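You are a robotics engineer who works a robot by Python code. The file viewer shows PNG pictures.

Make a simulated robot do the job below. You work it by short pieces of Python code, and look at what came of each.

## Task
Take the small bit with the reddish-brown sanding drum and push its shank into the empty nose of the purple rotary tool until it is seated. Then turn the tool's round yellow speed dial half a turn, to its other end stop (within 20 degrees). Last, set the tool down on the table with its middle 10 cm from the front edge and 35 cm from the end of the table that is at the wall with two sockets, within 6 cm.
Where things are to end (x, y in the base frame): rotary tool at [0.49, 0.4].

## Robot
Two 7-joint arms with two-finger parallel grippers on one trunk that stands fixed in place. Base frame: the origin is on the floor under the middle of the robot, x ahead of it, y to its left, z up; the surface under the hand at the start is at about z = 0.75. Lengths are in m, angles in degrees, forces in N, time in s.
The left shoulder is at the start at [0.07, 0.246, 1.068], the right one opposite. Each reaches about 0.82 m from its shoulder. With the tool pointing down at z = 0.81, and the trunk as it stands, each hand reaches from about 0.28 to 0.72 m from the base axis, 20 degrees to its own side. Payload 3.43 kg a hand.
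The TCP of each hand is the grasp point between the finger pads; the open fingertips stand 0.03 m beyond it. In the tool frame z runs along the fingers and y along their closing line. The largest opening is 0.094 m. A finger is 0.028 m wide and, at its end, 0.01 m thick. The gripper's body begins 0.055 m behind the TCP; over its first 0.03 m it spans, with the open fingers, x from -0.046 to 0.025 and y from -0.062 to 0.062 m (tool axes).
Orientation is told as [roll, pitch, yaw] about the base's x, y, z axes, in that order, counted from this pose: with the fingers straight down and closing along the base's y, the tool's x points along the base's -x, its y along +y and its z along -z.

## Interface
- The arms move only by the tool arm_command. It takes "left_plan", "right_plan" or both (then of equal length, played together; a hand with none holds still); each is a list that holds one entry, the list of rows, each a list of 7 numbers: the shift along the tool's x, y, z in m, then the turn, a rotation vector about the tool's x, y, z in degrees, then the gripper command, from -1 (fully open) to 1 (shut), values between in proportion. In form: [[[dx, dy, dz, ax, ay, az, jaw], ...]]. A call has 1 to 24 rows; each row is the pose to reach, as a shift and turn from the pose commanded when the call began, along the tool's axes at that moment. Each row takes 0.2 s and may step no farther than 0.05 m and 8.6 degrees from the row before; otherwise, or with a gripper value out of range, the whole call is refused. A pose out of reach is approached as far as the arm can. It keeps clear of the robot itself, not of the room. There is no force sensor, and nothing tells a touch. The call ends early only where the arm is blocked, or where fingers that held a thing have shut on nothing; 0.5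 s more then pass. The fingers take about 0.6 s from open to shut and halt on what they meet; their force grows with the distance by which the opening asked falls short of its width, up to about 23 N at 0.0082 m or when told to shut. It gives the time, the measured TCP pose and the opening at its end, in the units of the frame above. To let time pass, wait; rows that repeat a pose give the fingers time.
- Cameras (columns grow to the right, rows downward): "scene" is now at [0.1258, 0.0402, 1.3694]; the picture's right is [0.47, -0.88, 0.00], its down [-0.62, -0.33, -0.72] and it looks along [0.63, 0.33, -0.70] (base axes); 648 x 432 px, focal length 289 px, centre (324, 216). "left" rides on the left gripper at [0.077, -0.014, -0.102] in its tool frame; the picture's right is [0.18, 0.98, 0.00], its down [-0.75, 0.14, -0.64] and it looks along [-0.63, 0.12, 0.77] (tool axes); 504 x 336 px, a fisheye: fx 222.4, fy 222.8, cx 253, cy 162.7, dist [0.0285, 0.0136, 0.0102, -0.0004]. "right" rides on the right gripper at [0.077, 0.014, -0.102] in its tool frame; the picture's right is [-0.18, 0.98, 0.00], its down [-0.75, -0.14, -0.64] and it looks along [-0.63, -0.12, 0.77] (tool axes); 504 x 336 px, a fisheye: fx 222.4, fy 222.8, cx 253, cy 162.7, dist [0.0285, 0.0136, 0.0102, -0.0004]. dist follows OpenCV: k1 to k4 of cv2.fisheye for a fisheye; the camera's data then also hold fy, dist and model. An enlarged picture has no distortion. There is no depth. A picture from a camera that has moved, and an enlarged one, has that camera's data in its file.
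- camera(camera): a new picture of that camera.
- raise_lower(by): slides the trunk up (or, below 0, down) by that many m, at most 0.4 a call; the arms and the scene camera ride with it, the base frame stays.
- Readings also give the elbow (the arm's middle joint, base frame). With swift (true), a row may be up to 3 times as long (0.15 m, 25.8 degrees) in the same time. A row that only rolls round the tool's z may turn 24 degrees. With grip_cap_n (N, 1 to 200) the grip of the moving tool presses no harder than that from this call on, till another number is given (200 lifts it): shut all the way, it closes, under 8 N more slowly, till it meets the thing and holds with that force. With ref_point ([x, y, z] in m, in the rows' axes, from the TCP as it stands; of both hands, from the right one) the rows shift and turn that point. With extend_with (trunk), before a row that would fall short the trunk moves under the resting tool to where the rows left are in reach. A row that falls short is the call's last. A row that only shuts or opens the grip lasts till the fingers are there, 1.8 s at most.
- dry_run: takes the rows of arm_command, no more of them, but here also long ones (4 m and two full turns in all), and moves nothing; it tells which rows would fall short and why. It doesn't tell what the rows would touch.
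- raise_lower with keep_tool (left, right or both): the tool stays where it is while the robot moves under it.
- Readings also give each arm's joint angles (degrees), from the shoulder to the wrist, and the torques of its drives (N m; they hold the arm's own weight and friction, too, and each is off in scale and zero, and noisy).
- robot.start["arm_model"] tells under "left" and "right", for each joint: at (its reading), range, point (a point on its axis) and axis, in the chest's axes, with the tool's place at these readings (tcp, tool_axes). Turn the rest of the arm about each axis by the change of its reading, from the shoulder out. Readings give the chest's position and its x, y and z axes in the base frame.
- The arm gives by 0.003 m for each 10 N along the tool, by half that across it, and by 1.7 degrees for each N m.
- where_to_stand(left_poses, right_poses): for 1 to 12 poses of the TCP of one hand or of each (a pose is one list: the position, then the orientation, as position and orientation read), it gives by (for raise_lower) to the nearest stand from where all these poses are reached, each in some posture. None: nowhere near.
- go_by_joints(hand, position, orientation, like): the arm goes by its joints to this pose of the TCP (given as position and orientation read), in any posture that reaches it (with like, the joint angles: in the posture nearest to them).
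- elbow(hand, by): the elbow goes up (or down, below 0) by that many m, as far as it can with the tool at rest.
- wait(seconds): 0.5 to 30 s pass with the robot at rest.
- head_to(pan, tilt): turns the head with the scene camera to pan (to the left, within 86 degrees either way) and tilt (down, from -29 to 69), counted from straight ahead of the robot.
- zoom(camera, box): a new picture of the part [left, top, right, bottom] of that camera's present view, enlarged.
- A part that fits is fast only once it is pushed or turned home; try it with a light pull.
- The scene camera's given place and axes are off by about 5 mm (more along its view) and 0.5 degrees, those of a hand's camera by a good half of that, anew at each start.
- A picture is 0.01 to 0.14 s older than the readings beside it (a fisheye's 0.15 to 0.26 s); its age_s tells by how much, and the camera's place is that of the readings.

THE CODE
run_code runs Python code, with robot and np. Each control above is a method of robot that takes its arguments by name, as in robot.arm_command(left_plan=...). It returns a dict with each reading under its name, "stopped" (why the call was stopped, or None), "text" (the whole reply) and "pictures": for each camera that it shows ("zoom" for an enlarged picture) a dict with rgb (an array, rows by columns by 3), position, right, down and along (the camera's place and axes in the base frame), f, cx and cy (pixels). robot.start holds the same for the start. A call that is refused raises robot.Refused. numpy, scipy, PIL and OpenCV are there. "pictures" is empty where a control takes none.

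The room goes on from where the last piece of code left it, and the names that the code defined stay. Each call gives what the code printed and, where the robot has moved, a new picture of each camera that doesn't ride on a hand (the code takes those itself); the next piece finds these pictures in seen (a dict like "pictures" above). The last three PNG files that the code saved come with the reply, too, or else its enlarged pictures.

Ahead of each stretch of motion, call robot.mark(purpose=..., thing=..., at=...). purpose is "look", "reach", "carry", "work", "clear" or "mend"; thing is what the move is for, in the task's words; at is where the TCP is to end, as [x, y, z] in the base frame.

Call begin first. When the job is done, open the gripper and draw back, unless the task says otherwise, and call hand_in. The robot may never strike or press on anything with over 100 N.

Request:
begin()

```text
The code runs in /workdir/runs/start0.
clock: 0.0
left_position: [0.3262, 0.4508, 0.9796]
left_orientation: [0.1, 0.0, 0.0]
left_opening: 0.0941
left_joint angles: [163.6, -12.3, -47.3, 125.0, 42.5, -64.6, -42.5]
left_joint torques: [4.58, -3.64, -3.32, -8.61, 0.1, -0.17, 0.02]
left_elbow: [0.1717, 0.2049, 1.3375]
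right_position: [0.4794, 0.0867, 1.0159]
right_orientation: [0.0, 0.0, 0.0]
right_opening: 0.094
right_joint angles: [119.1, -1.1, 76.3, 69.8, 88.3, 106.5, -147.0]
right_joint torques: [13.59, 5.43, 4.15, -4.2, 0.01, 0.03, -0.08]
right_elbow: [0.3258, -0.2131, 1.2033]
trunk travel left (down, up): [-0.648, 0.192]
chest position: [-0.0001, -0.001, 1.0691]
chest axes: [[1.0, 0.0, -0.0001], [0.0, 1.0, -0.0001], [0.0001, 0.0001, 1.0]]
head pan, tilt: [27.9, 44.2]
at 0 s; pictures: scene
```

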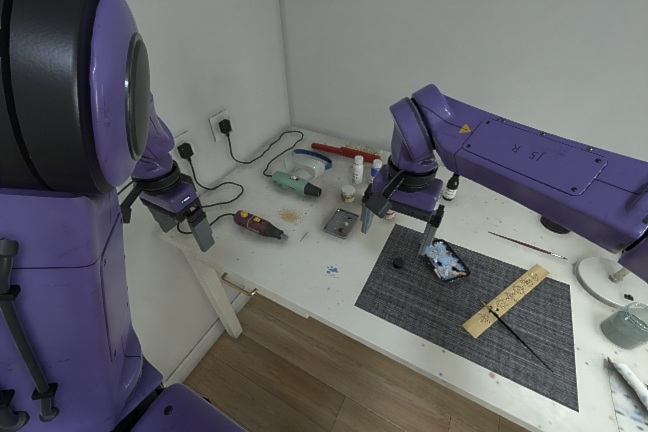

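```python
from PIL import Image
import json
print(robot.start.keys())
for k,v in robot.start.items():
    if k not in ('pictures',): print(k, v)
p=robot.start['pictures']['scene']
print({k:v for k,v in p.items() if k!='rgb'})
z=robot.zoom(camera='scene', box=[220,170,380,276])
Image.fromarray(z['pictures']['zoom']['rgb']).save('z1.png')
l=robot.camera(camera='left'); r=robot.camera(camera='right')
Image.fromarray(l['pictures']['left']['rgb']).resize((1008,672),Image.LANCZOS).save('l.png')
Image.fromarray(r['pictures']['right']['rgb']).resize((1008,672),Image.LANCZOS).save('r.png')
print({k:v for k,v in l['pictures']['left'].items() if k!='rgb'})
print({k:v for k,v in z['pictures']['zoom'].items() if k!='rgb'}, z['pictures']['zoom']['rgb'].shape)
```

```text
dict_keys(['stopped', 'text', 'clock', 'left_position', 'left_orientation', 'left_opening', 'left_joint angles', 'left_joint torques', 'left_elbow', 'right_position', 'right_orientation', 'right_opening', 'right_joint angles', 'right_joint torques', 'right_elbow', 'trunk travel left (down, up)', 'chest position', 'chest axes', 'head pan, tilt', 'pictures', 'arm_model'])
stopped None
text clock: 0.0
left_position: [0.3262, 0.4508, 0.9796]
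left_orientation: [0.1, 0.0, 0.0]
left_opening: 0.0941
left_joint angles: [163.6, -12.3, -47.3, 125.0, 42.5, -64.6, -42.5]
left_joint torques: [4.58, -3.64, -3.32, -8.61, 0.1, -0.17, 0.02]
left_elbow: [0.1717, 0.2049, 1.3375]
right_position: [0.4794, 0.0867, 1.0159]
right_orientation: [0.0, 0.0, 0.0]
right_opening: 0.094
right_joint angles: [119.1, -1.1, 76.3, 69.8, 88.3, 106.5, -147.0]
right_joint torques: [13.59, 5.43, 4.15, -4.2, 0.01, 0.03, -0.08]
right_elbow: [0.3258, -0.2131, 1.2033]
trunk travel left (down, up): [-0.648, 0.192]
chest position: [-0.0001, -0.001, 1.0691]
chest axes: [[1.0, 0.0, -0.0001], [0.0, 1.0, -0.0001], [0.0001, 0.0001, 1.0]]
head pan, tilt: [27.9, 44.2]
clock 0.0
left_position [0.3262, 0.4508, 0.9796]
left_orientation [0.1, 0.0, 0.0]
left_opening 0.0941
left_joint angles [163.6, -12.3, -47.3, 125.0, 42.5, -64.6, -42.5]
left_joint torques [4.58, -3.64, -3.32, -8.61, 0.1, -0.17, 0.02]
left_elbow [0.1717, 0.2049, 1.3375]
right_position [0.4794, 0.0867, 1.0159]
right_orientation [0.0, 0.0, 0.0]
right_opening 0.094
right_joint angles [119.1, -1.1, 76.3, 69.8, 88.3, 106.5, -147.0]
right_joint torques [13.59, 5.43, 4.15, -4.2, 0.01, 0.03, -0.08]
right_elbow [0.3258, -0.2131, 1.2033]
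trunk travel left (down, up) [-0.648, 0.192]
chest position [-0.0001, -0.001, 1.0691]
chest axes [[1.0, 0.0, -0.0001], [0.0, 1.0, -0.0001], [0.0001, 0.0001, 1.0]]
head pan, tilt [27.9, 44.2]
arm_model {'left': {'at': [163.61, -12.27, -47.34, 125.03, 42.5, -64.58, -42.52], 'range': [[-66.0, 170.0], [-23.0, 147.0], [-147.0, 147.0], [2.0, 144.0], [-164.0, 164.0], [-164.0, 164.0], [-172.0, 172.0]], 'point': [[0.0699, 0.1769, 0.0001], [0.0699, 0.2461, 0.0001], [0.0938, 0.2277, 0.0815], [0.1703, 0.2059, 0.2703], [0.2327, 0.289, 0.2312], [0.326, 0.4506, 0.1011], [0.326, 0.4506, 0.0461]], 'axis': [[0.0, -1.0, -0.0001], [-0.9594, 0.0, 0.2821], [-0.2757, 0.2126, -0.9374], [-0.6649, 0.6621, 0.3457], [-0.4102, -0.7105, 0.5718], [0.5845, -0.6386, 0.5005], [-0.0006, 0.0, 1.0]], 'slides': [False, False, False, False, False, False, False], 'tcp': [0.3261, 0.4506, -0.0889], 'tool_axes': [[-1.0, 0.0005, -0.0006], [0.0005, 1.0, 0.0], [0.0006, 0.0, -1.0]]}, 'right': {'at': [119.08, -1.15, 76.25, 69.84, 88.28, 106.47, -147.0], 'range': [[-66.0, 170.0], [-23.0, 147.0], [-147.0, 147.0], [2.0, 144.0], [-164.0, 164.0], [-164.0, 164.0], [-172.0, 172.0]], 'point': [[0.0699, -0.1772, 0.0001], [0.0699, -0.2464, 0.0], [0.1458, -0.2447, 0.0423], [0.3258, -0.2118, 0.1343], [0.3912, -0.1229, 0.1462], [0.4807, 0.086, 0.138], [0.4808, 0.0861, 0.083]], 'axis': [[0.0, -1.0, -0.0001], [0.4861, 0.0001, -0.8739], [0.8737, 0.02, 0.486], [-0.4763, 0.2375, 0.8466], [0.3936, 0.9186, -0.0362], [-0.4713, 0.7268, -0.4997], [0.0007, 0.0011, -1.0]], 'slides': [False, False, False, False, False, False, False], 'tcp': [0.4809, 0.0862, -0.052], 'tool_axes': [[-1.0, -0.0001, -0.0007], [-0.0001, 1.0, 0.0011], [0.0007, 0.0011, -1.0]]}}
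{'position': array([0.1258, 0.0402, 1.3694]), 'right': array([ 4.675e-01, -8.840e-01,  1.000e-04]), 'down': array([-0.6168, -0.3262, -0.7163]), 'along': array([ 0.6332,  0.3348, -0.6978]), 'f': 288.9, 'cx': 324.0, 'cy': 216.0, 'age_s': 0.131}
{'position': array([0.2496, 0.437 , 1.0815]), 'right': array([-0.1831,  0.9831, -0.0013]), 'down': array([0.7529, 0.1411, 0.6429]), 'along': array([ 0.6322,  0.1167, -0.766 ]), 'f': 222.4, 'cx': 253.0, 'cy': 162.7, 'fy': 222.8, 'dist': array([ 0.0285,  0.0136,  0.0102, -0.0004]), 'model': 'fisheye', 'age_s': 0.189}
{'position': array([0.1258, 0.0402, 1.3694]), 'right': array([ 4.675e-01, -8.840e-01,  1.000e-04]), 'down': array([-0.6168, -0.3262, -0.7163]), 'along': array([ 0.6332,  0.3348, -0.6978]), 'f': 1170.2, 'cx': 421.2, 'cy': 187.7, 'age_s': 0.131} (432, 648, 3)
at 0 s; pictures: z1.png, l.png, r.png
```

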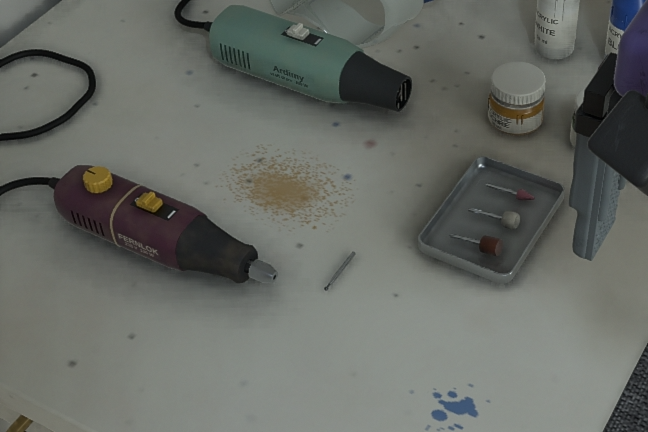

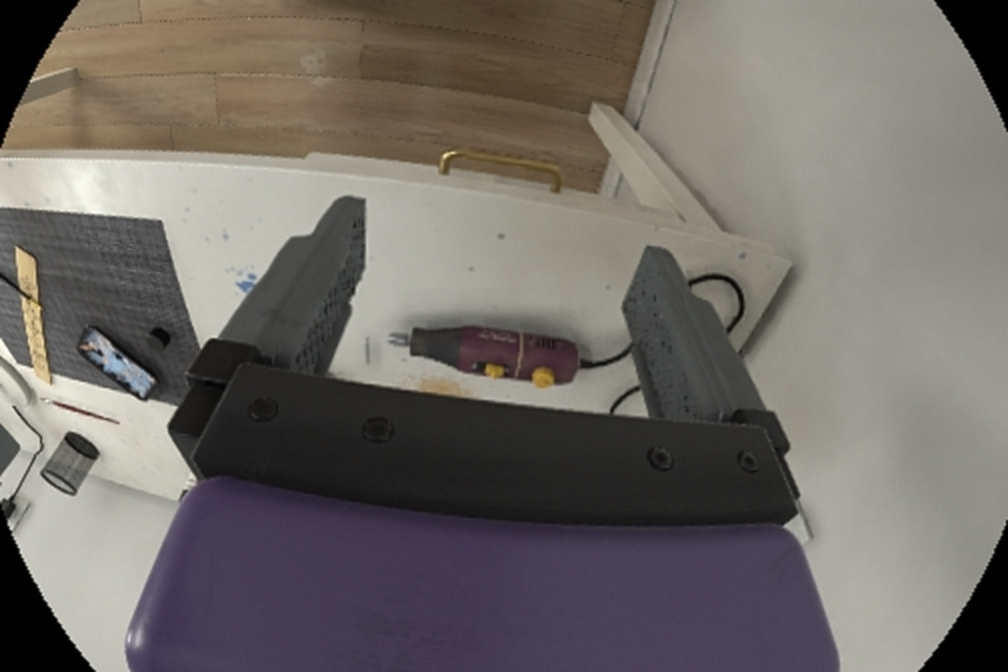

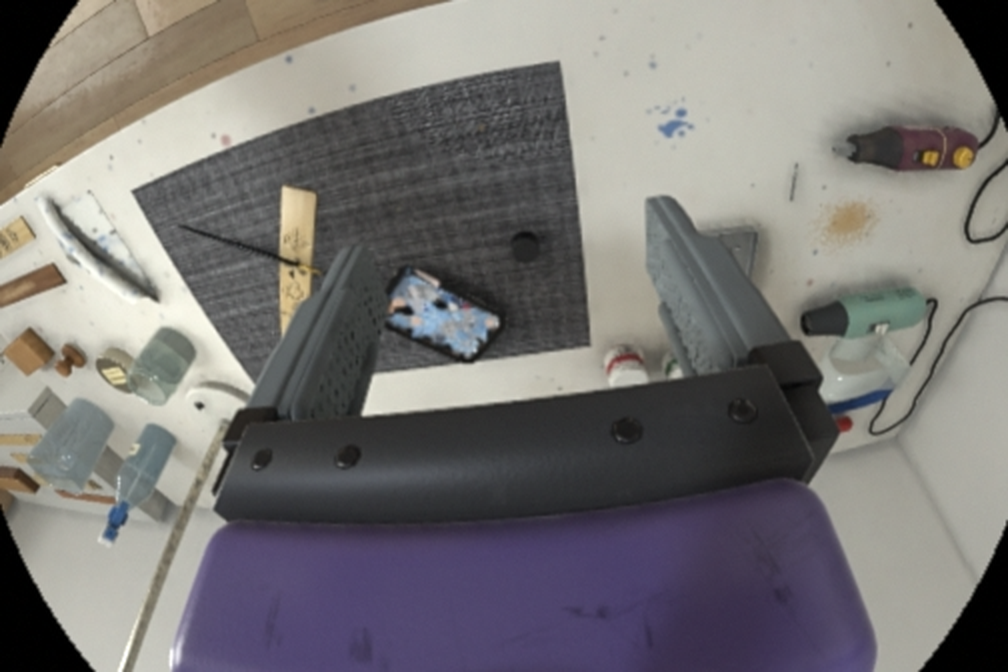

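```python
import cv2
from scipy.spatial.transform import Rotation as R
def ray(p,u,v):
    if p.get('model')=='fisheye':
        K=np.array([[p['f'],0,p['cx']],[0,p['fy'],p['cy']],[0,0,1]])
        xy=cv2.fisheye.undistortPoints(np.array([[[u,v]]],float),K,np.array(p['dist'],float))[0,0]
    else:
        xy=np.array([(u-p['cx'])/p['f'],(v-p['cy'])/p.get('fy',p['f'])])
    d=np.array(p['right'])*xy[0]+np.array(p['down'])*xy[1]+np.array(p['along'])
    return np.array(p['position'],float), d/np.linalg.norm(d)
def onz(p,u,v,z):
    o,d=ray(p,u,v); return o+d*(z-o[2])/d[2]
def proj(p,X):
    X=np.array(X,float)-np.array(p['position']); c=np.array([X@p['right'],X@p['down'],X@p['along']])
    if p.get('model')=='fisheye':
        K=np.array([[p['f'],0,p['cx']],[0,p['fy'],p['cy']],[0,0,1]])
        return cv2.fisheye.distortPoints(np.array([[c[:2]/c[2]]]),K,np.array(p['dist'],float))[0,0]
    return np.array([p['cx']+p['f']*c[0]/c[2],p['cy']+p.get('fy',p['f'])*c[1]/c[2]])
def tri(obs):
    A=np.zeros((3,3));b=np.zeros(3);rs=[]
    for p,u,v in obs:
        o,d=ray(p,u,v); M=np.eye(3)-np.outer(d,d);A+=M;b+=M@o;rs.append((o,M))
    X=np.linalg.solve(A,b); return X,[round(float(np.linalg.norm(M@(X-o))),4) for o,M in rs]
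def zm(cam,box,name=None,scale=1):
    p=robot.zoom(camera=cam,box=[int(round(b)) for b in box])['pictures']['zoom']
    if name: sv(p,name,scale)
    return p
def sv(p,name,scale=1):
    im=Image.fromarray(p['rgb'])
    if scale!=1: im=im.resize((int(im.width*scale),int(im.height*scale)),Image.LANCZOS)
    im.save(name)
np.set_printoptions(precision=4,suppress=True)
S0=robot.start['pictures']['scene']; L0=l['pictures']['left']; R0=r['pictures']['right']
zs_tool=zm('scene',[226,202,298,250],'a.png',1.5)
zs_tray=zm('scene',[312,204,372,244],'b.png',1.5)
zl_tool=zm('left',[185,138,305,218],'c.png',2)
print(zl_tool['rgb'].shape,{k:v for k,v in zl_tool.items() if k!='rgb'})
```

```text
(504, 504, 3) {'position': array([0.2496, 0.437 , 1.0815]), 'right': array([-0.1831,  0.9831, -0.0013]), 'down': array([0.7529, 0.1411, 0.6429]), 'along': array([ 0.6322,  0.1167, -0.766 ]), 'f': 894.5, 'cx': 287.1, 'cy': 186.5, 'age_s': 0.189}
at 0 s; pictures: a.png, b.png, c.png
```

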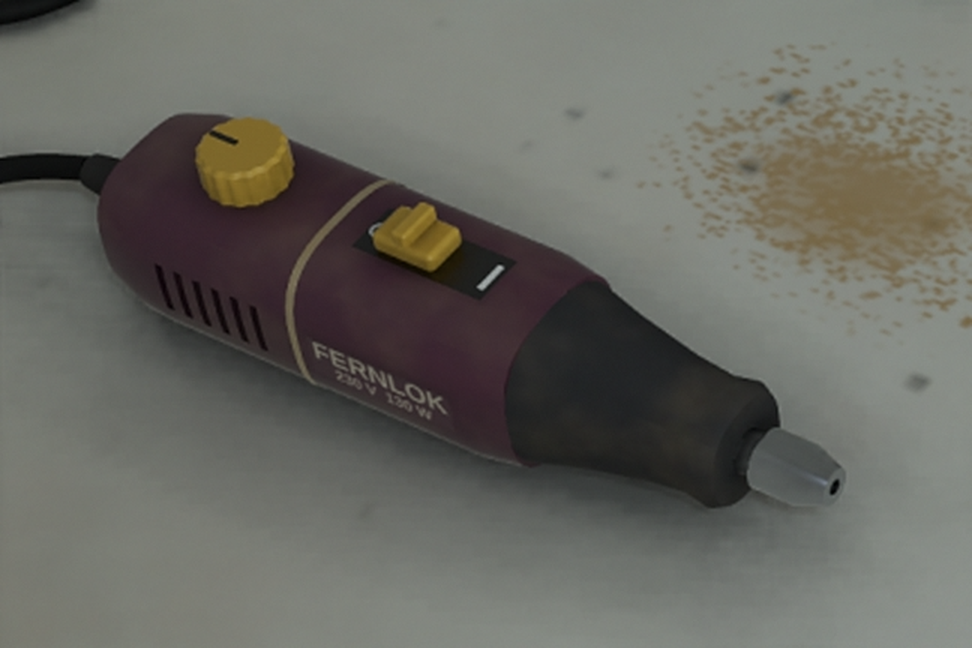

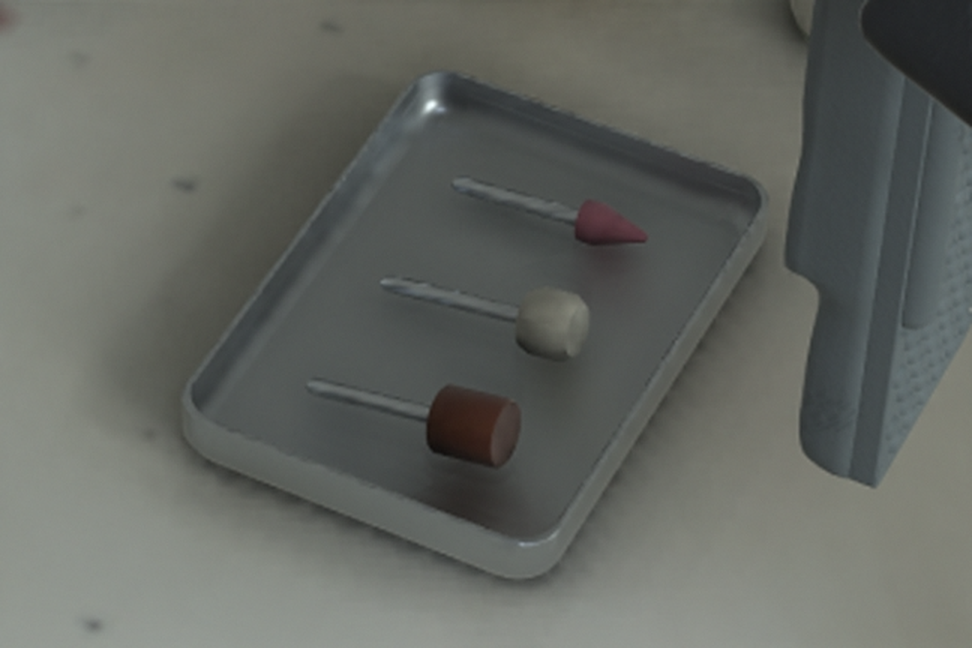

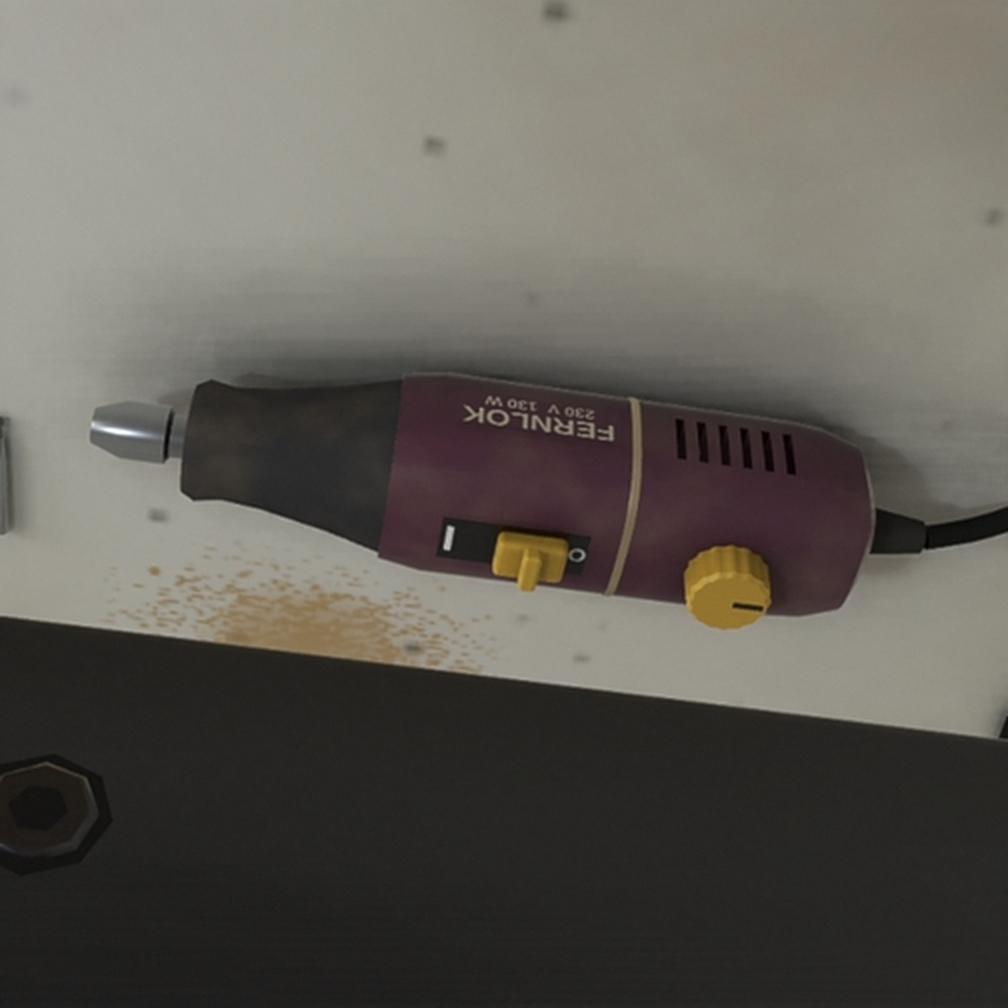

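```python
zr_tool=zm('right',[405,35,495,115],'a.png',2)
print(zr_tool['rgb'].shape,{k:v for k,v in zr_tool.items() if k!='rgb'})
zr_tray=zm('right',[330,90,410,170],'b.png',2)
zs_wide=zm('scene',[130,100,400,320],'c.png',1.5)
print(zs_wide['rgb'].shape,{k:v for k,v in zs_wide.items() if k!='rgb'})
```

```text
(504, 504, 3) {'position': array([0.4048, 0.1003, 1.1185]), 'right': array([0.1831, 0.9831, 0.0011]), 'down': array([ 0.7528, -0.1409,  0.6429]), 'along': array([ 0.6323, -0.1168, -0.7659]), 'f': 266.5, 'cx': -67.7, 'cy': 571.3, 'age_s': 0.239}
(432, 648, 3) {'position': array([0.1258, 0.0402, 1.3694]), 'right': array([ 0.4675, -0.884 ,  0.0001]), 'down': array([-0.6168, -0.3262, -0.7163]), 'along': array([ 0.6332,  0.3348, -0.6978]), 'f': 567.4, 'cx': 439.9, 'cy': 227.8, 'age_s': 0.131}
at 0 s; pictures: a.png, b.png, c.png
```

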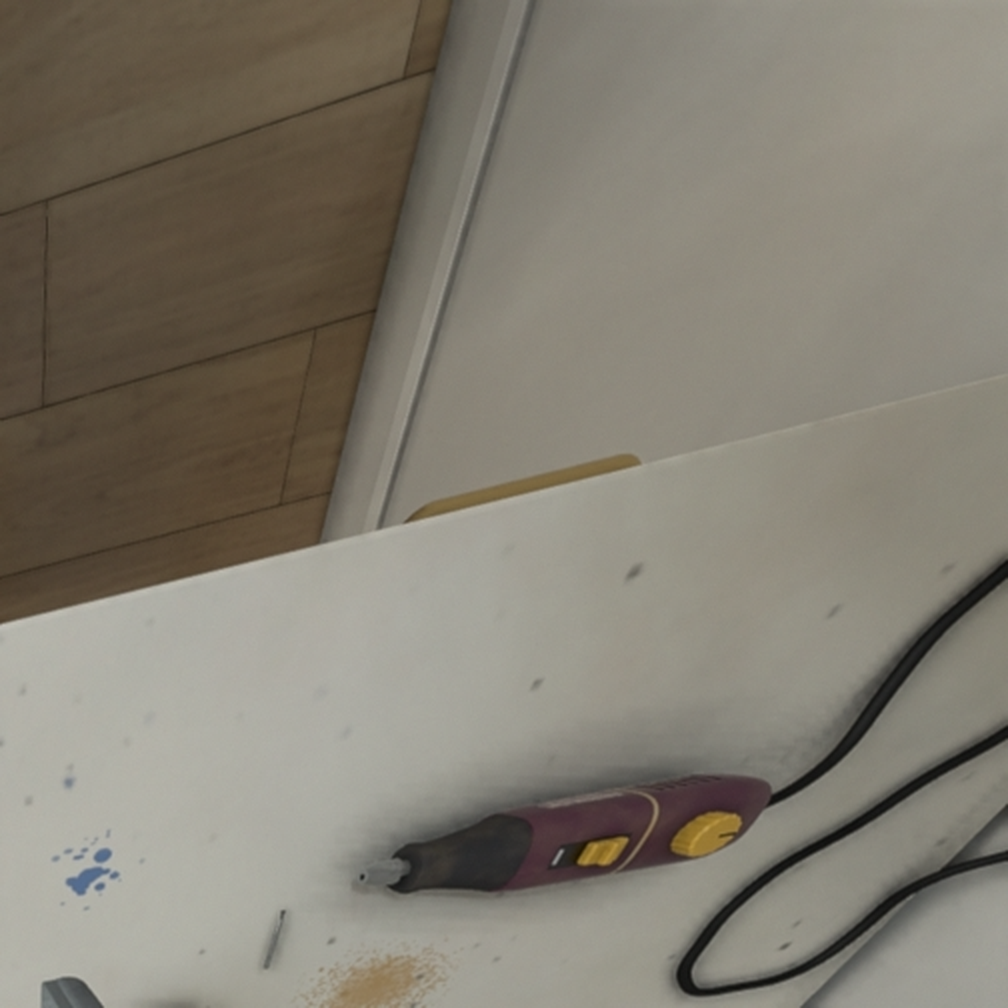

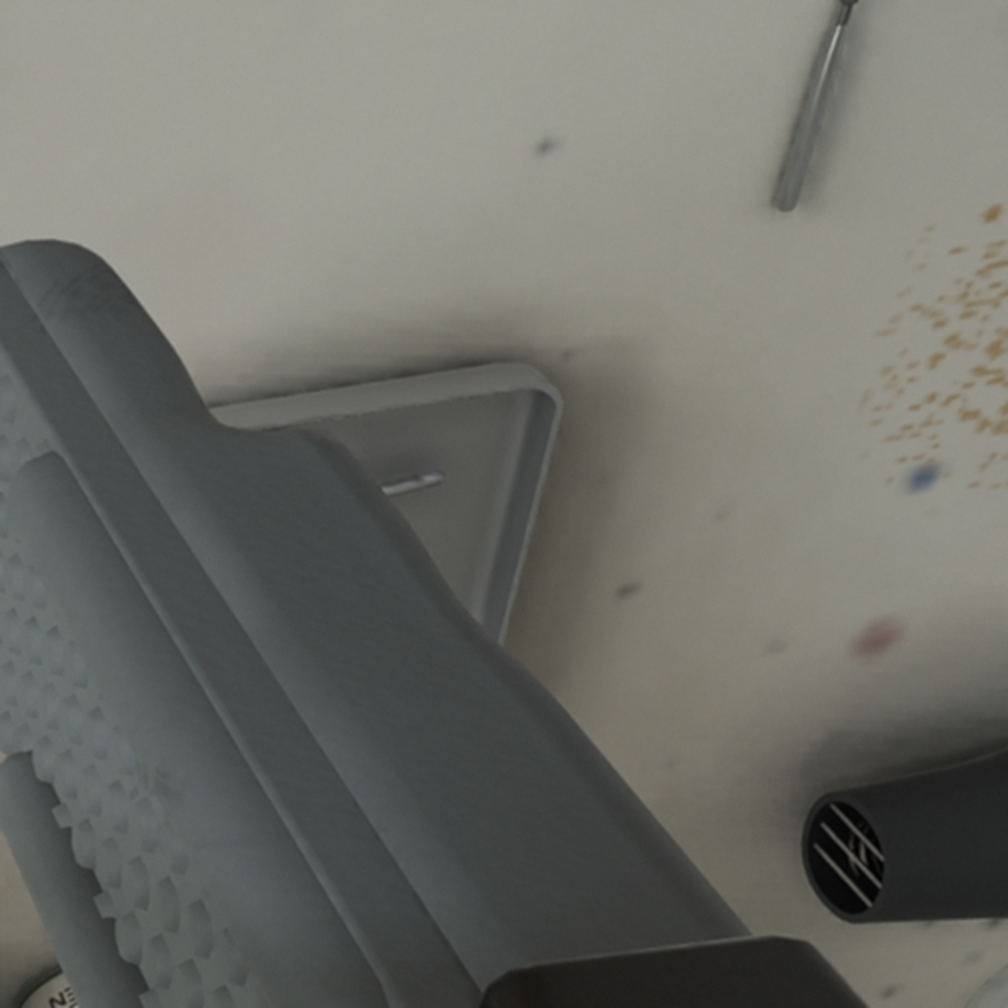

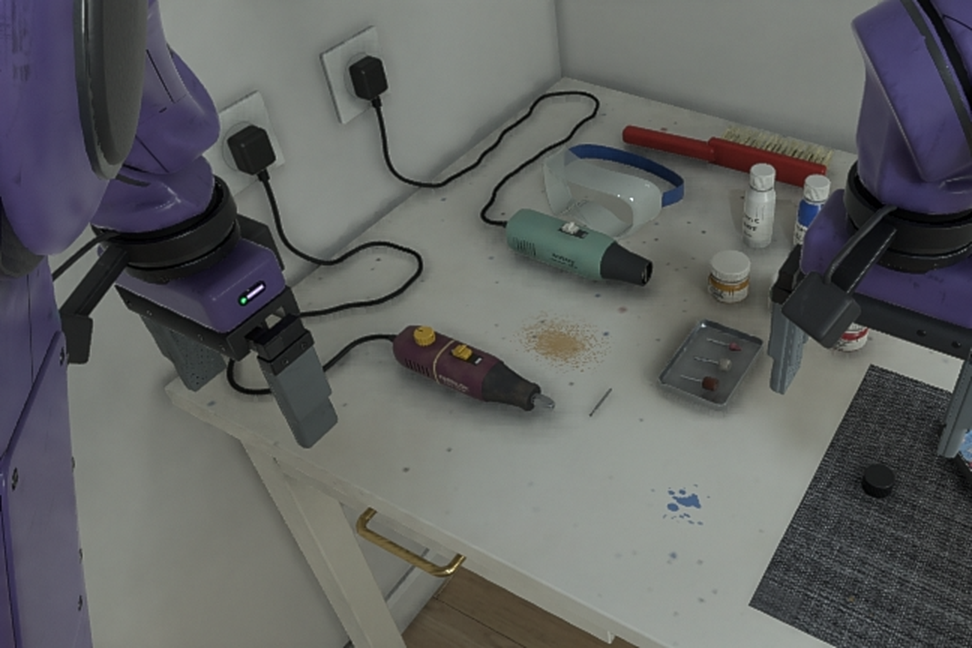

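```python
def P(p,u,v,s): return (p,(u+0.5)/s-0.5,(v+0.5)/s-0.5)
print('nose',tri([P(zs_tool,834,486,1.5),P(zl_tool,91,429,2),P(zr_tool,362,877,2)]))
print('nose SL',tri([P(zs_tool,834,486,1.5),P(zl_tool,91,429,2)]))
print('nose LR',tri([P(zr_tool,362,877,2),P(zl_tool,91,429,2)]))
print('mark in',tri([P(zs_tool,237,142,1.5),P(zl_tool,733,606,2),P(zr_tool,719,837,2)]))
print('mark out',tri([P(zs_tool,210,132,1.5),P(zl_tool,764,608,2),P(zr_tool,739,832,2)]))
print('dial top',tri([P(zs_tool,242,146,1.5),P(zl_tool,727,601,2)]))
print('I mark',tri([P(zs_tool,491,277,1.5),P(zl_tool,449,538,2),P(zr_tool,557,857,2)]))
print('O mark',tri([P(zs_tool,377,231,1.5),P(zl_tool,577,555,2)]))
print('cord',tri([P(zs_tool,86,169,1.5),P(zl_tool,925,537,2)]))
print('spot1',tri([P(zs_wide,406,469,1.5),P(zl_tool,555,10,2),P(zr_tool,634,571,2)]))
print('spot2',tri([P(zs_wide,448,451,1.5),P(zl_tool,433,146,2),P(zr_tool,537,684,2)]))
print('spot3',tri([P(zs_tool,917,382,1.5),P(zl_tool,157,515,2),P(zr_tool,332,941,2)]))
print('spot4',tri([P(zs_tray,92,625,1.5),P(zr_tray,545,146,2)]))
print('spot5',tri([P(zs_tray,184,185,1.5),P(zr_tray,627,590,2)]))
print('shank end',tri([P(zs_tray,306,385,1.5),P(zr_tray,442,477,2)]))
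for n,(u,v),z in [('shank end',(306,385),.757),('shank root',(430,413),.758),('drum c',(472,426),.758),('drum face',(505,433),.758),
   ('b2 end',(381,284),.757),('b2 head',(552,323),.758),('b3 end',(453,183),.757),('b3 tip',(646,239),.757),
   ('rim1',(183,405),.759),('rim2',(540,548),.759),('rim3',(768,190),.759),('rim4',(432,68),.759)]:
    print(n,onz(*P(zs_tray,u,v,1.5),z))
for u,v in [(165,388),(400,497),(650,632),(565,77),(400,208)]:
    print(onz(*P(zs_wide,u,v,1.5),0.75))
```

```text
nose (array([0.5423, 0.376 , 0.7726]), [0.0028, 0.0011, 0.002])
nose SL (array([0.5468, 0.3762, 0.768 ]), [0.0006, 0.0006])
nose LR (array([0.5408, 0.3771, 0.7732]), [0.0002, 0.0002])
mark in (array([0.5436, 0.5261, 0.8022]), [0.0049, 0.0024, 0.0029])
mark out (array([0.5425, 0.5328, 0.803 ]), [0.0053, 0.0027, 0.0032])
dial top (array([0.5547, 0.5306, 0.789 ]), [0.0005, 0.0005])
I mark (array([0.5431, 0.4603, 0.7927]), [0.0041, 0.0018, 0.0026])
O mark (array([0.552 , 0.4935, 0.7829]), [0.0004, 0.0004])
cord (array([0.5577, 0.5862, 0.7545]), [0.0005, 0.0005])
spot1 (array([0.4289, 0.4637, 0.7531]), [0.005, 0.0031, 0.0022])
spot2 (array([0.4656, 0.444 , 0.752 ]), [0.0035, 0.0019, 0.002])
spot3 (array([0.5909, 0.389 , 0.7508]), [0.0033, 0.0013, 0.0023])
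spot4 (array([0.5743, 0.2971, 0.7648]), [0.0002, 0.0002])
spot5 (array([0.6718, 0.3311, 0.7692]), [0.0, 0.0])
shank end (array([0.6365, 0.2882, 0.7703]), [0.0004, 0.0004])
shank end [0.6475 0.2934 0.757 ]
shank root [0.6508 0.2703 0.758 ]
drum c [0.6515 0.2623 0.758 ]
drum face [0.6527 0.2563 0.758 ]
b2 end [0.6767 0.2927 0.757 ]
b2 head [0.6814 0.2604 0.758 ]
b3 end [0.707  0.2926 0.757 ]
b3 tip [0.7103 0.2544 0.757 ]
rim1 [0.6311 0.3097 0.759 ]
rim2 [0.6301 0.2391 0.759 ]
rim3 [0.7309 0.2388 0.759 ]
rim4 [0.7319 0.309  0.759 ]
[0.4015 0.7393 0.75  ]
[0.4084 0.4481 0.75  ]
[0.4003 0.1942 0.75  ]
[1.1341 0.7383 0.75  ]
[0.7476 0.735  0.75  ]
at 0 s; pictures: none, as the robot has not moved
```

```python
RZ0=np.diag([-1.,1,-1])
def Rof(o): return R.from_euler('xyz',o,degrees=True).as_matrix()@RZ0
def Oof(M): return R.from_matrix(M@RZ0.T).as_euler('xyz',degrees=True)
for nm,kw in [('R bit',dict(right_poses=[[0.652,0.257,0.785,0,0,90]])),
 ('R bit lean',dict(right_poses=[[0.652,0.24,0.775,0,-55,90]])),
 ('R tool lean',dict(right_poses=[[0.545,0.44,0.785,0,-55,90]])),
 ('R target lean55',dict(right_poses=[[0.485,0.365,0.785,0,-55,90]])),
 ('R target lean45',dict(right_poses=[[0.48,0.355,0.787,0,-45,75]])),
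 ('R press',dict(right_poses=[[0.47,0.2,0.82,0,-45,90]])),
 ('L',dict(left_poses=[[0.652,0.257,0.785,0,0,90],[0.543,0.35,0.80,0,-11,90],[0.545,0.527,0.82,0,0,90],[0.545,0.527,0.82,0,0,-90]]))]:
    print(nm,robot.where_to_stand(**kw)['text'])
print(Rof([0,-55,90]))
a=zm('scene',[175,205,235,265],'a.png',1.5)
b=zm('left',[90,85,210,205],'b.png',1.5)
c=zm('scene',[345,185,445,265],'c.png',1.5)
zs_lf,zl_f,zs_rf=a,b,c
```

```text
R bit by: None
R bit lean by: None
R tool lean by: None
R target lean55 by: None
R target lean45 by: None
R press by: -0.1
L by: 0.0
[[ 0.     -1.      0.    ]
 [-0.5736  0.      0.8192]
 [-0.8192 -0.     -0.5736]]
at 0 s; pictures: scene, a.png, b.png, c.png
```

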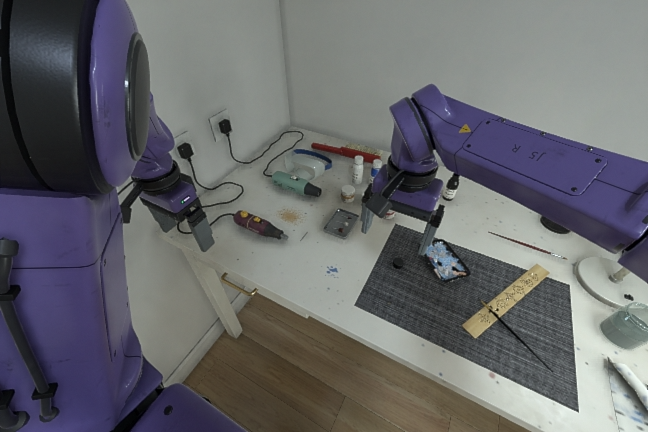

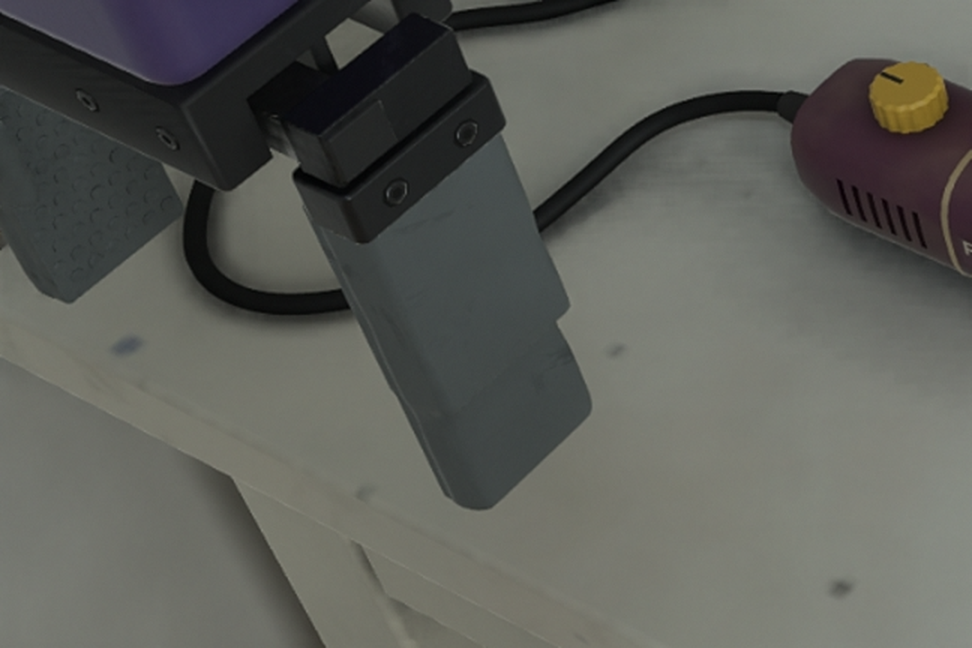

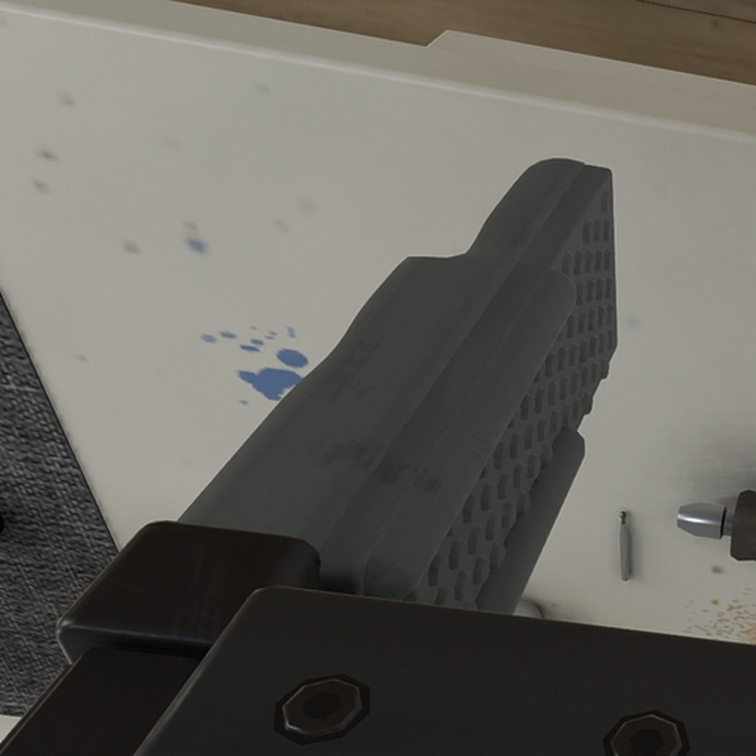

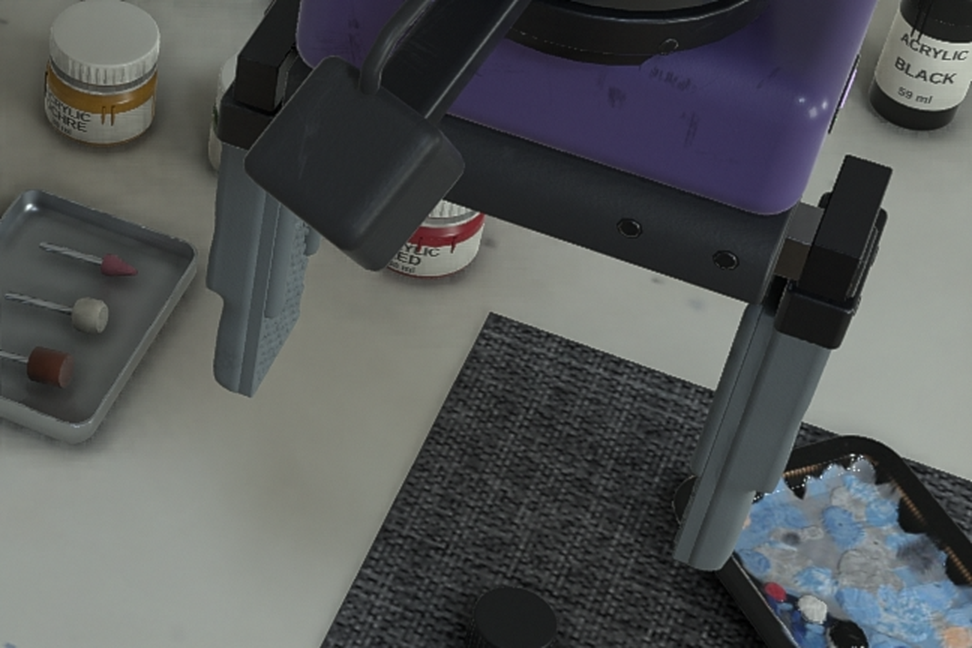

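```python
from scipy.optimize import least_squares
from scipy import ndimage as ndi
AM=robot.start['arm_model']
def fk(hand,q,chest_z=1.0691):
    m=AM[hand]; T=np.eye(4); pts=[]
    for i in range(7):
        a=np.array(m['axis'][i]);a=a/np.linalg.norm(a);p=np.array(m['point'][i])
        pts.append(T[:3,:3]@p+T[:3,3])
        Ri=R.from_rotvec(a*np.radians(q[i]-m['at'][i])).as_matrix();Ti=np.eye(4);Ti[:3,:3]=Ri;Ti[:3,3]=p-Ri@p;T=T@Ti
    c=np.array([0,-0.001,chest_z])
    return T[:3,:3]@np.array(m['tcp'])+T[:3,3]+c, T[:3,:3]@np.array(m['tool_axes']).T, np.array(pts)+c
def ik(hand,pos,Rm,q0,chest_z=1.0691):
    rg=np.array(AM[hand]['range'],float)
    def f(q):
        p,M,_=fk(hand,q,chest_z); return np.r_[(p-pos)*1000,R.from_matrix(M@Rm.T).as_rotvec()*300,(q-q0)*0.02]
    s=least_squares(f,np.clip(q0,rg[:,0]+1.1,rg[:,1]-1.1),bounds=(rg[:,0]+1,rg[:,1]-1)); return s.x,np.linalg.norm(s.fun[:6])
def ikpath(hand,poses,q0,chest_z=1.0691,n=8):
    q=np.array(q0,float); p0,M0,_=fk(hand,q,chest_z)
    for ps in poses:
        p1=np.array(ps[:3]);M1=Rof(ps[3:]); rv=R.from_matrix(M1@M0.T).as_rotvec(); em=0
        for t in np.linspace(0,1,n+1)[1:]:
            q,e=ik(hand,p0+(p1-p0)*t,R.from_rotvec(rv*t).as_matrix()@M0,q,chest_z); em=max(em,e)
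        print(ps,np.round(q),'err',round(em,1),'elbow',np.round(fk(hand,q,chest_z)[2][3],2)); p0,M0=p1,M1
    return q
ikpath('left',[[0.652,0.257,0.85,0,0,90],[0.652,0.257,0.785,0,0,90],[0.543,0.35,0.80,0,-11,90],[0.545,0.527,0.80,0,0,90],[0.545,0.527,0.82,0,0,0],[0.545,0.527,0.82,0,0,-90]],robot.start['left_joint angles'])
def blobs(p,rad_m=0.002,zt=0.75):
    # dark round spots on the table: returns pixel centres
    g=p['rgb'].astype(np.float32).mean(2); H,W=g.shape
    cs=np.array([onz(p,u,v,zt) for u,v in [(0,0),(W-1,0),(W-1,H-1),(0,H-1)]])
    x0,x1=max(cs[:,0].min(),0.40),min(cs[:,0].max(),0.9);y0,y1=max(cs[:,1].min(),0.1),min(cs[:,1].max(),0.72)
    if any(ray(p,u,v)[1][2]>-0.1 for u,v in [(0,0),(W-1,0),(W-1,H-1),(0,H-1)]): x0,x1,y0,y1=0.4,0.9,0.1,0.72
    if x1-x0<0.02 or y1-y0<0.02: return []
    s=0.0003; xs=np.arange(x0,x1,s);ys=np.arange(y0,y1,s);X,Y=np.meshgrid(xs,ys,indexing='ij')
    D=np.stack([X,Y,np.full_like(X,zt)],-1)-p['position']; w=D@p['along']
    U=(p['cx']+p['f']*(D@p['right'])/w).astype(np.float32);V=(p['cy']+p['f']*(D@p['down'])/w).astype(np.float32)
    ok=(w>0)&(U>=0)&(U<=W-1)&(V>=0)&(V<=H-1)
    o=np.log(cv2.remap(g,U,V,cv2.INTER_LINEAR,borderMode=cv2.BORDER_REPLICATE)+1)
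    a=cv2.GaussianBlur(o,(0,0),4);b=cv2.GaussianBlur(o,(0,0),10);d=b-a
    ok=ndi.minimum_filter(ok,45,mode='constant')
    mx=(d==ndi.maximum_filter(d,15))&(d>0.03)&ok; out=[]
    th=np.linspace(0,2*np.pi,32,endpoint=False)
    for i,j in zip(*np.nonzero(mx)):
        ring=ndi.map_coordinates(a,[i+21*np.cos(th),j+21*np.sin(th)],order=1)
        if ring.std()>0.025 or np.exp(ring.mean())<80: continue
        di=0.5*(d[i-1,j]-d[i+1,j])/(d[i-1,j]-2*d[i,j]+d[i+1,j]);dj=0.5*(d[i,j-1]-d[i,j+1])/(d[i,j-1]-2*d[i,j]+d[i,j+1])
        Xw=np.array([x0+(i+di)*s,y0+(j+dj)*s,zt]); c=Xw-p['position']; c=np.array([c@p['right'],c@p['down'],c@p['along']])
        out.append((Xw,c/np.linalg.norm(c),float(d[i,j])))
    return out
def scan(cam,boxes):
    res=[];p=None
    for b in boxes:
        p=zm(cam,b)
        for o in blobs(p):
            if all(np.linalg.norm(o[0]-r[0])>0.003 for r in res): res.append(o)
    return dict(cam=cam,p={k:v for k,v in p.items() if k!='rgb'},spots=res)
import time;t0=time.time()
VIEWS=[]
VIEWS.append(scan('scene',[[u,v,u+105,v+70] for u in (190,275) for v in (180,235)]+[[270,275,375,345]]))
VIEWS.append(scan('left',[[80,80,180,180],[165,90,275,200],[240,100,350,210]]))
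VIEWS.append(scan('right',[[280,0,370,90],[280,80,380,180],[360,70,460,170],[370,0,470,100]]))
for v in VIEWS:
    print(v['cam'],len(v['spots']))
    for s in sorted(v['spots'],key=lambda s:s[0][0]): print('  ',s[0][:2],round(s[2],2))
print(time.time()-t0)
Image.new('RGB',(8,8)).save('a.png')
```

```text
[0.652, 0.257, 0.85, 0, 0, 90] [111. -17. -35.  54.  65. -80.  95.] err 0.0 elbow [0.34 0.18 1.15]
[0.652, 0.257, 0.785, 0, 0, 90] [103. -15. -36.  51.  65. -74.  93.] err 0.0 elbow [0.35 0.18 1.11]
[0.543, 0.35, 0.8, 0, -11, 90] [119. -22. -34.  90.  57. -52.  70.] err 0.0 elbow [0.32 0.15 1.18]
[0.545, 0.527, 0.8, 0, 0, 90] [112.  11. -38.  65.  57. -67.  59.] err 0.0 elbow [0.34 0.32 1.15]
[0.545, 0.527, 0.82, 0, 0, 0] [119.  17. -29.  66.  38. -64. -24.] err 0.0 elbow [0.32 0.34 1.18]
[0.545, 0.527, 0.82, 0, 0, -90] [ 124.   27.  -15.   66.   15.  -62. -103.] err 0.0 elbow [0.3  0.39 1.19]
scene 46
   [0.4232 0.1834] 0.05
   [0.4344 0.4628] 0.17
   [0.4431 0.1706] 0.09
   [0.4546 0.1642] 0.06
   [0.4677 0.5665] 0.08
   [0.4686 0.2088] 0.13
   [0.4704 0.4424] 0.12
   [0.4734 0.1866] 0.07
   [0.4737 0.3542] 0.03
   [0.4994 0.2333] 0.07
   [0.5187 0.255 ] 0.06
   [0.5246 0.1539] 0.04
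   [0.5285 0.5752] 0.04
   [0.5353 0.2083] 0.06
   [0.541  0.2237] 0.08
   [0.5853 0.3032] 0.09
   [0.5942 0.3871] 0.15
   [0.6157 0.4848] 0.06
   [0.619  0.4647] 0.04
   [0.6289 0.503 ] 0.08
   [0.6329 0.3942] 0.03
   [0.6343 0.3898] 0.04
   [0.6395 0.6836] 0.1
   [0.6444 0.3869] 0.07
   [0.6532 0.3885] 0.05
   [0.656  0.6893] 0.25
   [0.6602 0.3859] 0.04
   [0.6635 0.4697] 0.04
   [0.6672 0.4118] 0.05
   [0.6696 0.4677] 0.03
   [0.6706 0.4048] 0.03
   [0.672  0.3933] 0.19
   [0.6729 0.4191] 0.04
   [0.6734 0.457 ] 0.04
   [0.6741 0.4138] 0.03
   [0.6869 0.5443] 0.07
   [0.7112 0.3753] 0.04
   [0.7139 0.3966] 0.11
   [0.7197 0.5755] 0.11
   [0.7424 0.3363] 0.08
   [0.7584 0.3432] 0.06
   [0.8016 0.3759] 0.06
   [0.8057 0.3894] 0.09
   [0.8094 0.3682] 0.07
   [0.8197 0.4498] 0.04
   [0.8286 0.4332] 0.11
left 17
   [0.4194 0.1815] 0.04
   [0.4279 0.4657] 0.17
   [0.4397 0.1687] 0.08
   [0.4515 0.1624] 0.06
   [0.4605 0.5718] 0.08
   [0.4646 0.4451] 0.12
   [0.4652 0.2077] 0.13
   [0.4703 0.1852] 0.06
   [0.4962 0.2322] 0.07
   [0.5223 0.1528] 0.04
   [0.5229 0.5814] 0.04
   [0.5327 0.2074] 0.06
   [0.5905 0.3899] 0.14
   [0.6116 0.4895] 0.05
   [0.6118 0.4597] 0.04
   [0.6152 0.4686] 0.04
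   [0.6248 0.5082] 0.08
right 50
   [0.4182 0.1829] 0.05
   [0.4276 0.4684] 0.16
   [0.4384 0.1699] 0.09
   [0.4502 0.1635] 0.06
   [0.4533 0.6139] 0.06
   [0.4608 0.5747] 0.07
   [0.464 0.209] 0.13
   [0.4644 0.4474] 0.11
   [0.4691 0.1863] 0.07
   [0.4948 0.234 ] 0.07
   [0.5143 0.2563] 0.06
   [0.521  0.1534] 0.04
   [0.5312 0.2089] 0.06
   [0.537  0.2244] 0.08
   [0.5816 0.3055] 0.09
   [0.5901 0.3912] 0.14
   [0.6113 0.4617] 0.03
   [0.6115 0.4911] 0.05
   [0.6148 0.4706] 0.03
   [0.6248 0.5098] 0.08
   [0.6291 0.3987] 0.03
   [0.6303 0.3942] 0.04
   [0.6345 0.6945] 0.08
   [0.6407 0.3911] 0.06
   [0.6496 0.3929] 0.04
   [0.6511 0.7002] 0.19
   [0.6566 0.3903] 0.03
   [0.6596 0.4758] 0.04
   [0.6635 0.4168] 0.04
   [0.6658 0.4732] 0.03
   [0.6686 0.3976] 0.19
   [0.6693 0.4242] 0.04
   [0.6697 0.4629] 0.03
   [0.6705 0.4187] 0.03
   [0.6713 0.2176] 0.03
   [0.6832 0.5519] 0.07
   [0.686  0.2175] 0.04
   [0.6899 0.2223] 0.04
   [0.6944 0.2276] 0.04
   [0.7081 0.3795] 0.04
   [0.7099 0.2277] 0.03
   [0.7109 0.4014] 0.1
   [0.7162 0.5839] 0.1
   [0.8169 0.4553] 0.04
   [0.8396 0.5877] 0.03
   [0.8439 0.5923] 0.03
   [0.8454 0.5579] 0.04
   [0.8476 0.5615] 0.04
   [0.8566 0.6069] 0.06
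   [0.8607 0.551 ] 0.04
10.846484184265137
at 0 s; pictures: a.png
```

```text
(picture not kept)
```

```python
CAL={c:np.zeros(6) for c in ('scene','left','right')}; ZT=0.75
def camR(p):
    M=np.stack([p['right'],p['down'],p['along']],1); U,_,Vt=np.linalg.svd(M); return U@Vt
def fix(p,cam,extra=None):
    c=CAL[cam]+(0 if extra is None else extra);M=camR(p);q=dict(p);q['position']=p['position']+M@c[:3];M2=M@R.from_rotvec(c[3:]).as_matrix()
    q['right'],q['down'],q['along']=M2.T; return q
def hit(v,c,zt):
    M=camR(v['p']);o=v['p']['position']+M@c[:3];D=np.array([s[1] for s in v['spots']])@(M@R.from_rotvec(c[3:]).as_matrix()).T
    t=(zt-o[2])/D[:,2];return (o+D*t[:,None])[:,:2],t/np.abs(D[:,2])**0.5
def bundle(gates=(0.008,0.003,0.0015),verbose=True):
    global ZT
    cams=list(CAL);nv=len(VIEWS)
    x=np.r_[np.concatenate([CAL[c] for c in cams]),ZT,np.concatenate([v.get('e',np.zeros(6)) for v in VIEWS])]
    sig=np.r_[[.004,.004,.007],[np.radians(.4)]*3,([.0025,.0025,.004]+[np.radians(.25)]*3)*2,0.004,([.0002]*3+[np.radians(.04)]*3)*nv]
    mu=np.zeros_like(x);mu[18]=0.75
    def allhits(x):
        hs=[hit(v,x[cams.index(v['cam'])*6:][:6]+x[19+6*i:][:6],x[18]) for i,v in enumerate(VIEWS)]
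        return np.concatenate([h[0] for h in hs]),np.concatenate([h[1] for h in hs])
    vid=np.concatenate([[i]*len(v['spots']) for i,v in enumerate(VIEWS)]);st=np.concatenate([[s[2] for s in v['spots']] for v in VIEWS])
    for g in gates:
        H,T=allhits(x);lab=-np.ones(len(H),int);k=0
        for i in np.argsort(-st):
            if lab[i]>=0: continue
            d=np.linalg.norm(H-H[i],axis=1);mem=[]
            for j in range(nv):
                c=np.nonzero((vid==j)&(d<g)&(lab<0)&(st>0.6*st[i]))[0]
                if len(c)==1: mem.append(c[0])
            if len(mem)>1: lab[mem]=k;k+=1
        u=lab>=0;w=1/(0.00008+0.0002*T[u])
        def f(x):
            H=allhits(x)[0][u];m=np.stack([np.bincount(lab[u],H[:,a]*w*w)/np.bincount(lab[u],w*w) for a in (0,1)],1)
            e=((H-m[lab[u]])*w[:,None]).ravel(); e=np.sign(e)*np.sqrt(4*np.log1p(e*e/4))
            return np.r_[e,(x-mu)/sig]
        s=least_squares(f,x,x_scale=sig);x=s.x
        if verbose: print('gate',g,'n',u.sum(),'pts',k,'rms',np.sqrt(np.mean(s.fun[:2*u.sum()]**2)).round(2))
    sd=np.sqrt(np.diag(np.linalg.inv(s.jac.T@s.jac)))
    for i,c in enumerate(cams):
        CAL[c]=x[6*i:6*i+6].copy()
        if verbose: print(c,(CAL[c][:3]*1000).round(1),np.degrees(CAL[c][3:]).round(2),'+-',(sd[6*i:6*i+3]*1000).round(1),np.degrees(sd[6*i+3:6*i+6]).round(2))
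    ZT=x[18];print('ZT',round(ZT,4),sd[18].round(4))
    for i,v in enumerate(VIEWS): v['e']=x[19+6*i:][:6].copy()
bundle()
def Q(p,cam,u,v,s,extra=None): return (fix(p,cam,extra),(u+0.5)/s-0.5,(v+0.5)/s-0.5)
print('nose',tri([Q(zs_tool,'scene',834,486,1.5),Q(zl_tool,'left',91,429,2),Q(zr_tool,'right',362,877,2)]))
print('mark in',tri([Q(zs_tool,'scene',237,142,1.5),Q(zl_tool,'left',733,606,2),Q(zr_tool,'right',719,837,2)]))
print('I mark',tri([Q(zs_tool,'scene',491,277,1.5),Q(zl_tool,'left',449,538,2),Q(zr_tool,'right',557,857,2)]))
print('shank end',tri([Q(zs_tray,'scene',306,385,1.5),Q(zr_tray,'right',442,477,2)]))
for n,(u,v),z in [('shank end',(306,385),.004),('shank root',(430,413),.008),('drum c',(472,426),.009),('drum face',(505,433),.010),
   ('b2 head',(552,323),.008),('rim1',(183,405),.009),('rim2',(540,548),.009),('rim3',(768,190),.009),('rim4',(432,68),.009)]:
    print(n,onz(*Q(zs_tray,'scene',u,v,1.5),ZT+z))
```

```text
gate 0.008 n 62 pts 24 rms 0.37
gate 0.003 n 93 pts 39 rms 0.35
gate 0.0015 n 93 pts 39 rms 0.35
scene [ 4.2 -2.9 -7.9] [-0.37 -0.56 -0.06] +- [2.1 1.9 3.7] [0.1  0.14 0.13]
left [-0.2  0.1  1.7] [ 0.16 -0.23  0.13] +- [2.1 1.7 2.4] [0.08 0.14 0.13]
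right [ 1.2 -2.5  1. ] [-0.05 -0.07 -0.09] +- [1.9 1.8 2.3] [0.09 0.12 0.14]
ZT 0.752 0.0029
nose (array([0.5387, 0.3757, 0.7734]), [0.0003, 0.0005, 0.0003])
mark in (array([0.5396, 0.525 , 0.8029]), [0.0003, 0.0001, 0.0002])
I mark (array([0.5392, 0.4596, 0.7934]), [0.0002, 0.0002, 0.0002])
shank end (array([0.6444, 0.2962, 0.7547]), [0.0002, 0.0002])
shank end [0.643  0.2954 0.756 ]
shank root [0.644 0.271 0.76 ]
drum c [0.6439 0.2626 0.761 ]
drum face [0.6443 0.2563 0.762 ]
b2 head [0.6745 0.2612 0.76  ]
rim1 [0.6242 0.3105 0.761 ]
rim2 [0.6235 0.2396 0.761 ]
rim3 [0.7239 0.2399 0.761 ]
rim4 [0.7244 0.3103 0.761 ]
at 0 s; pictures: none, as the robot has not moved
```

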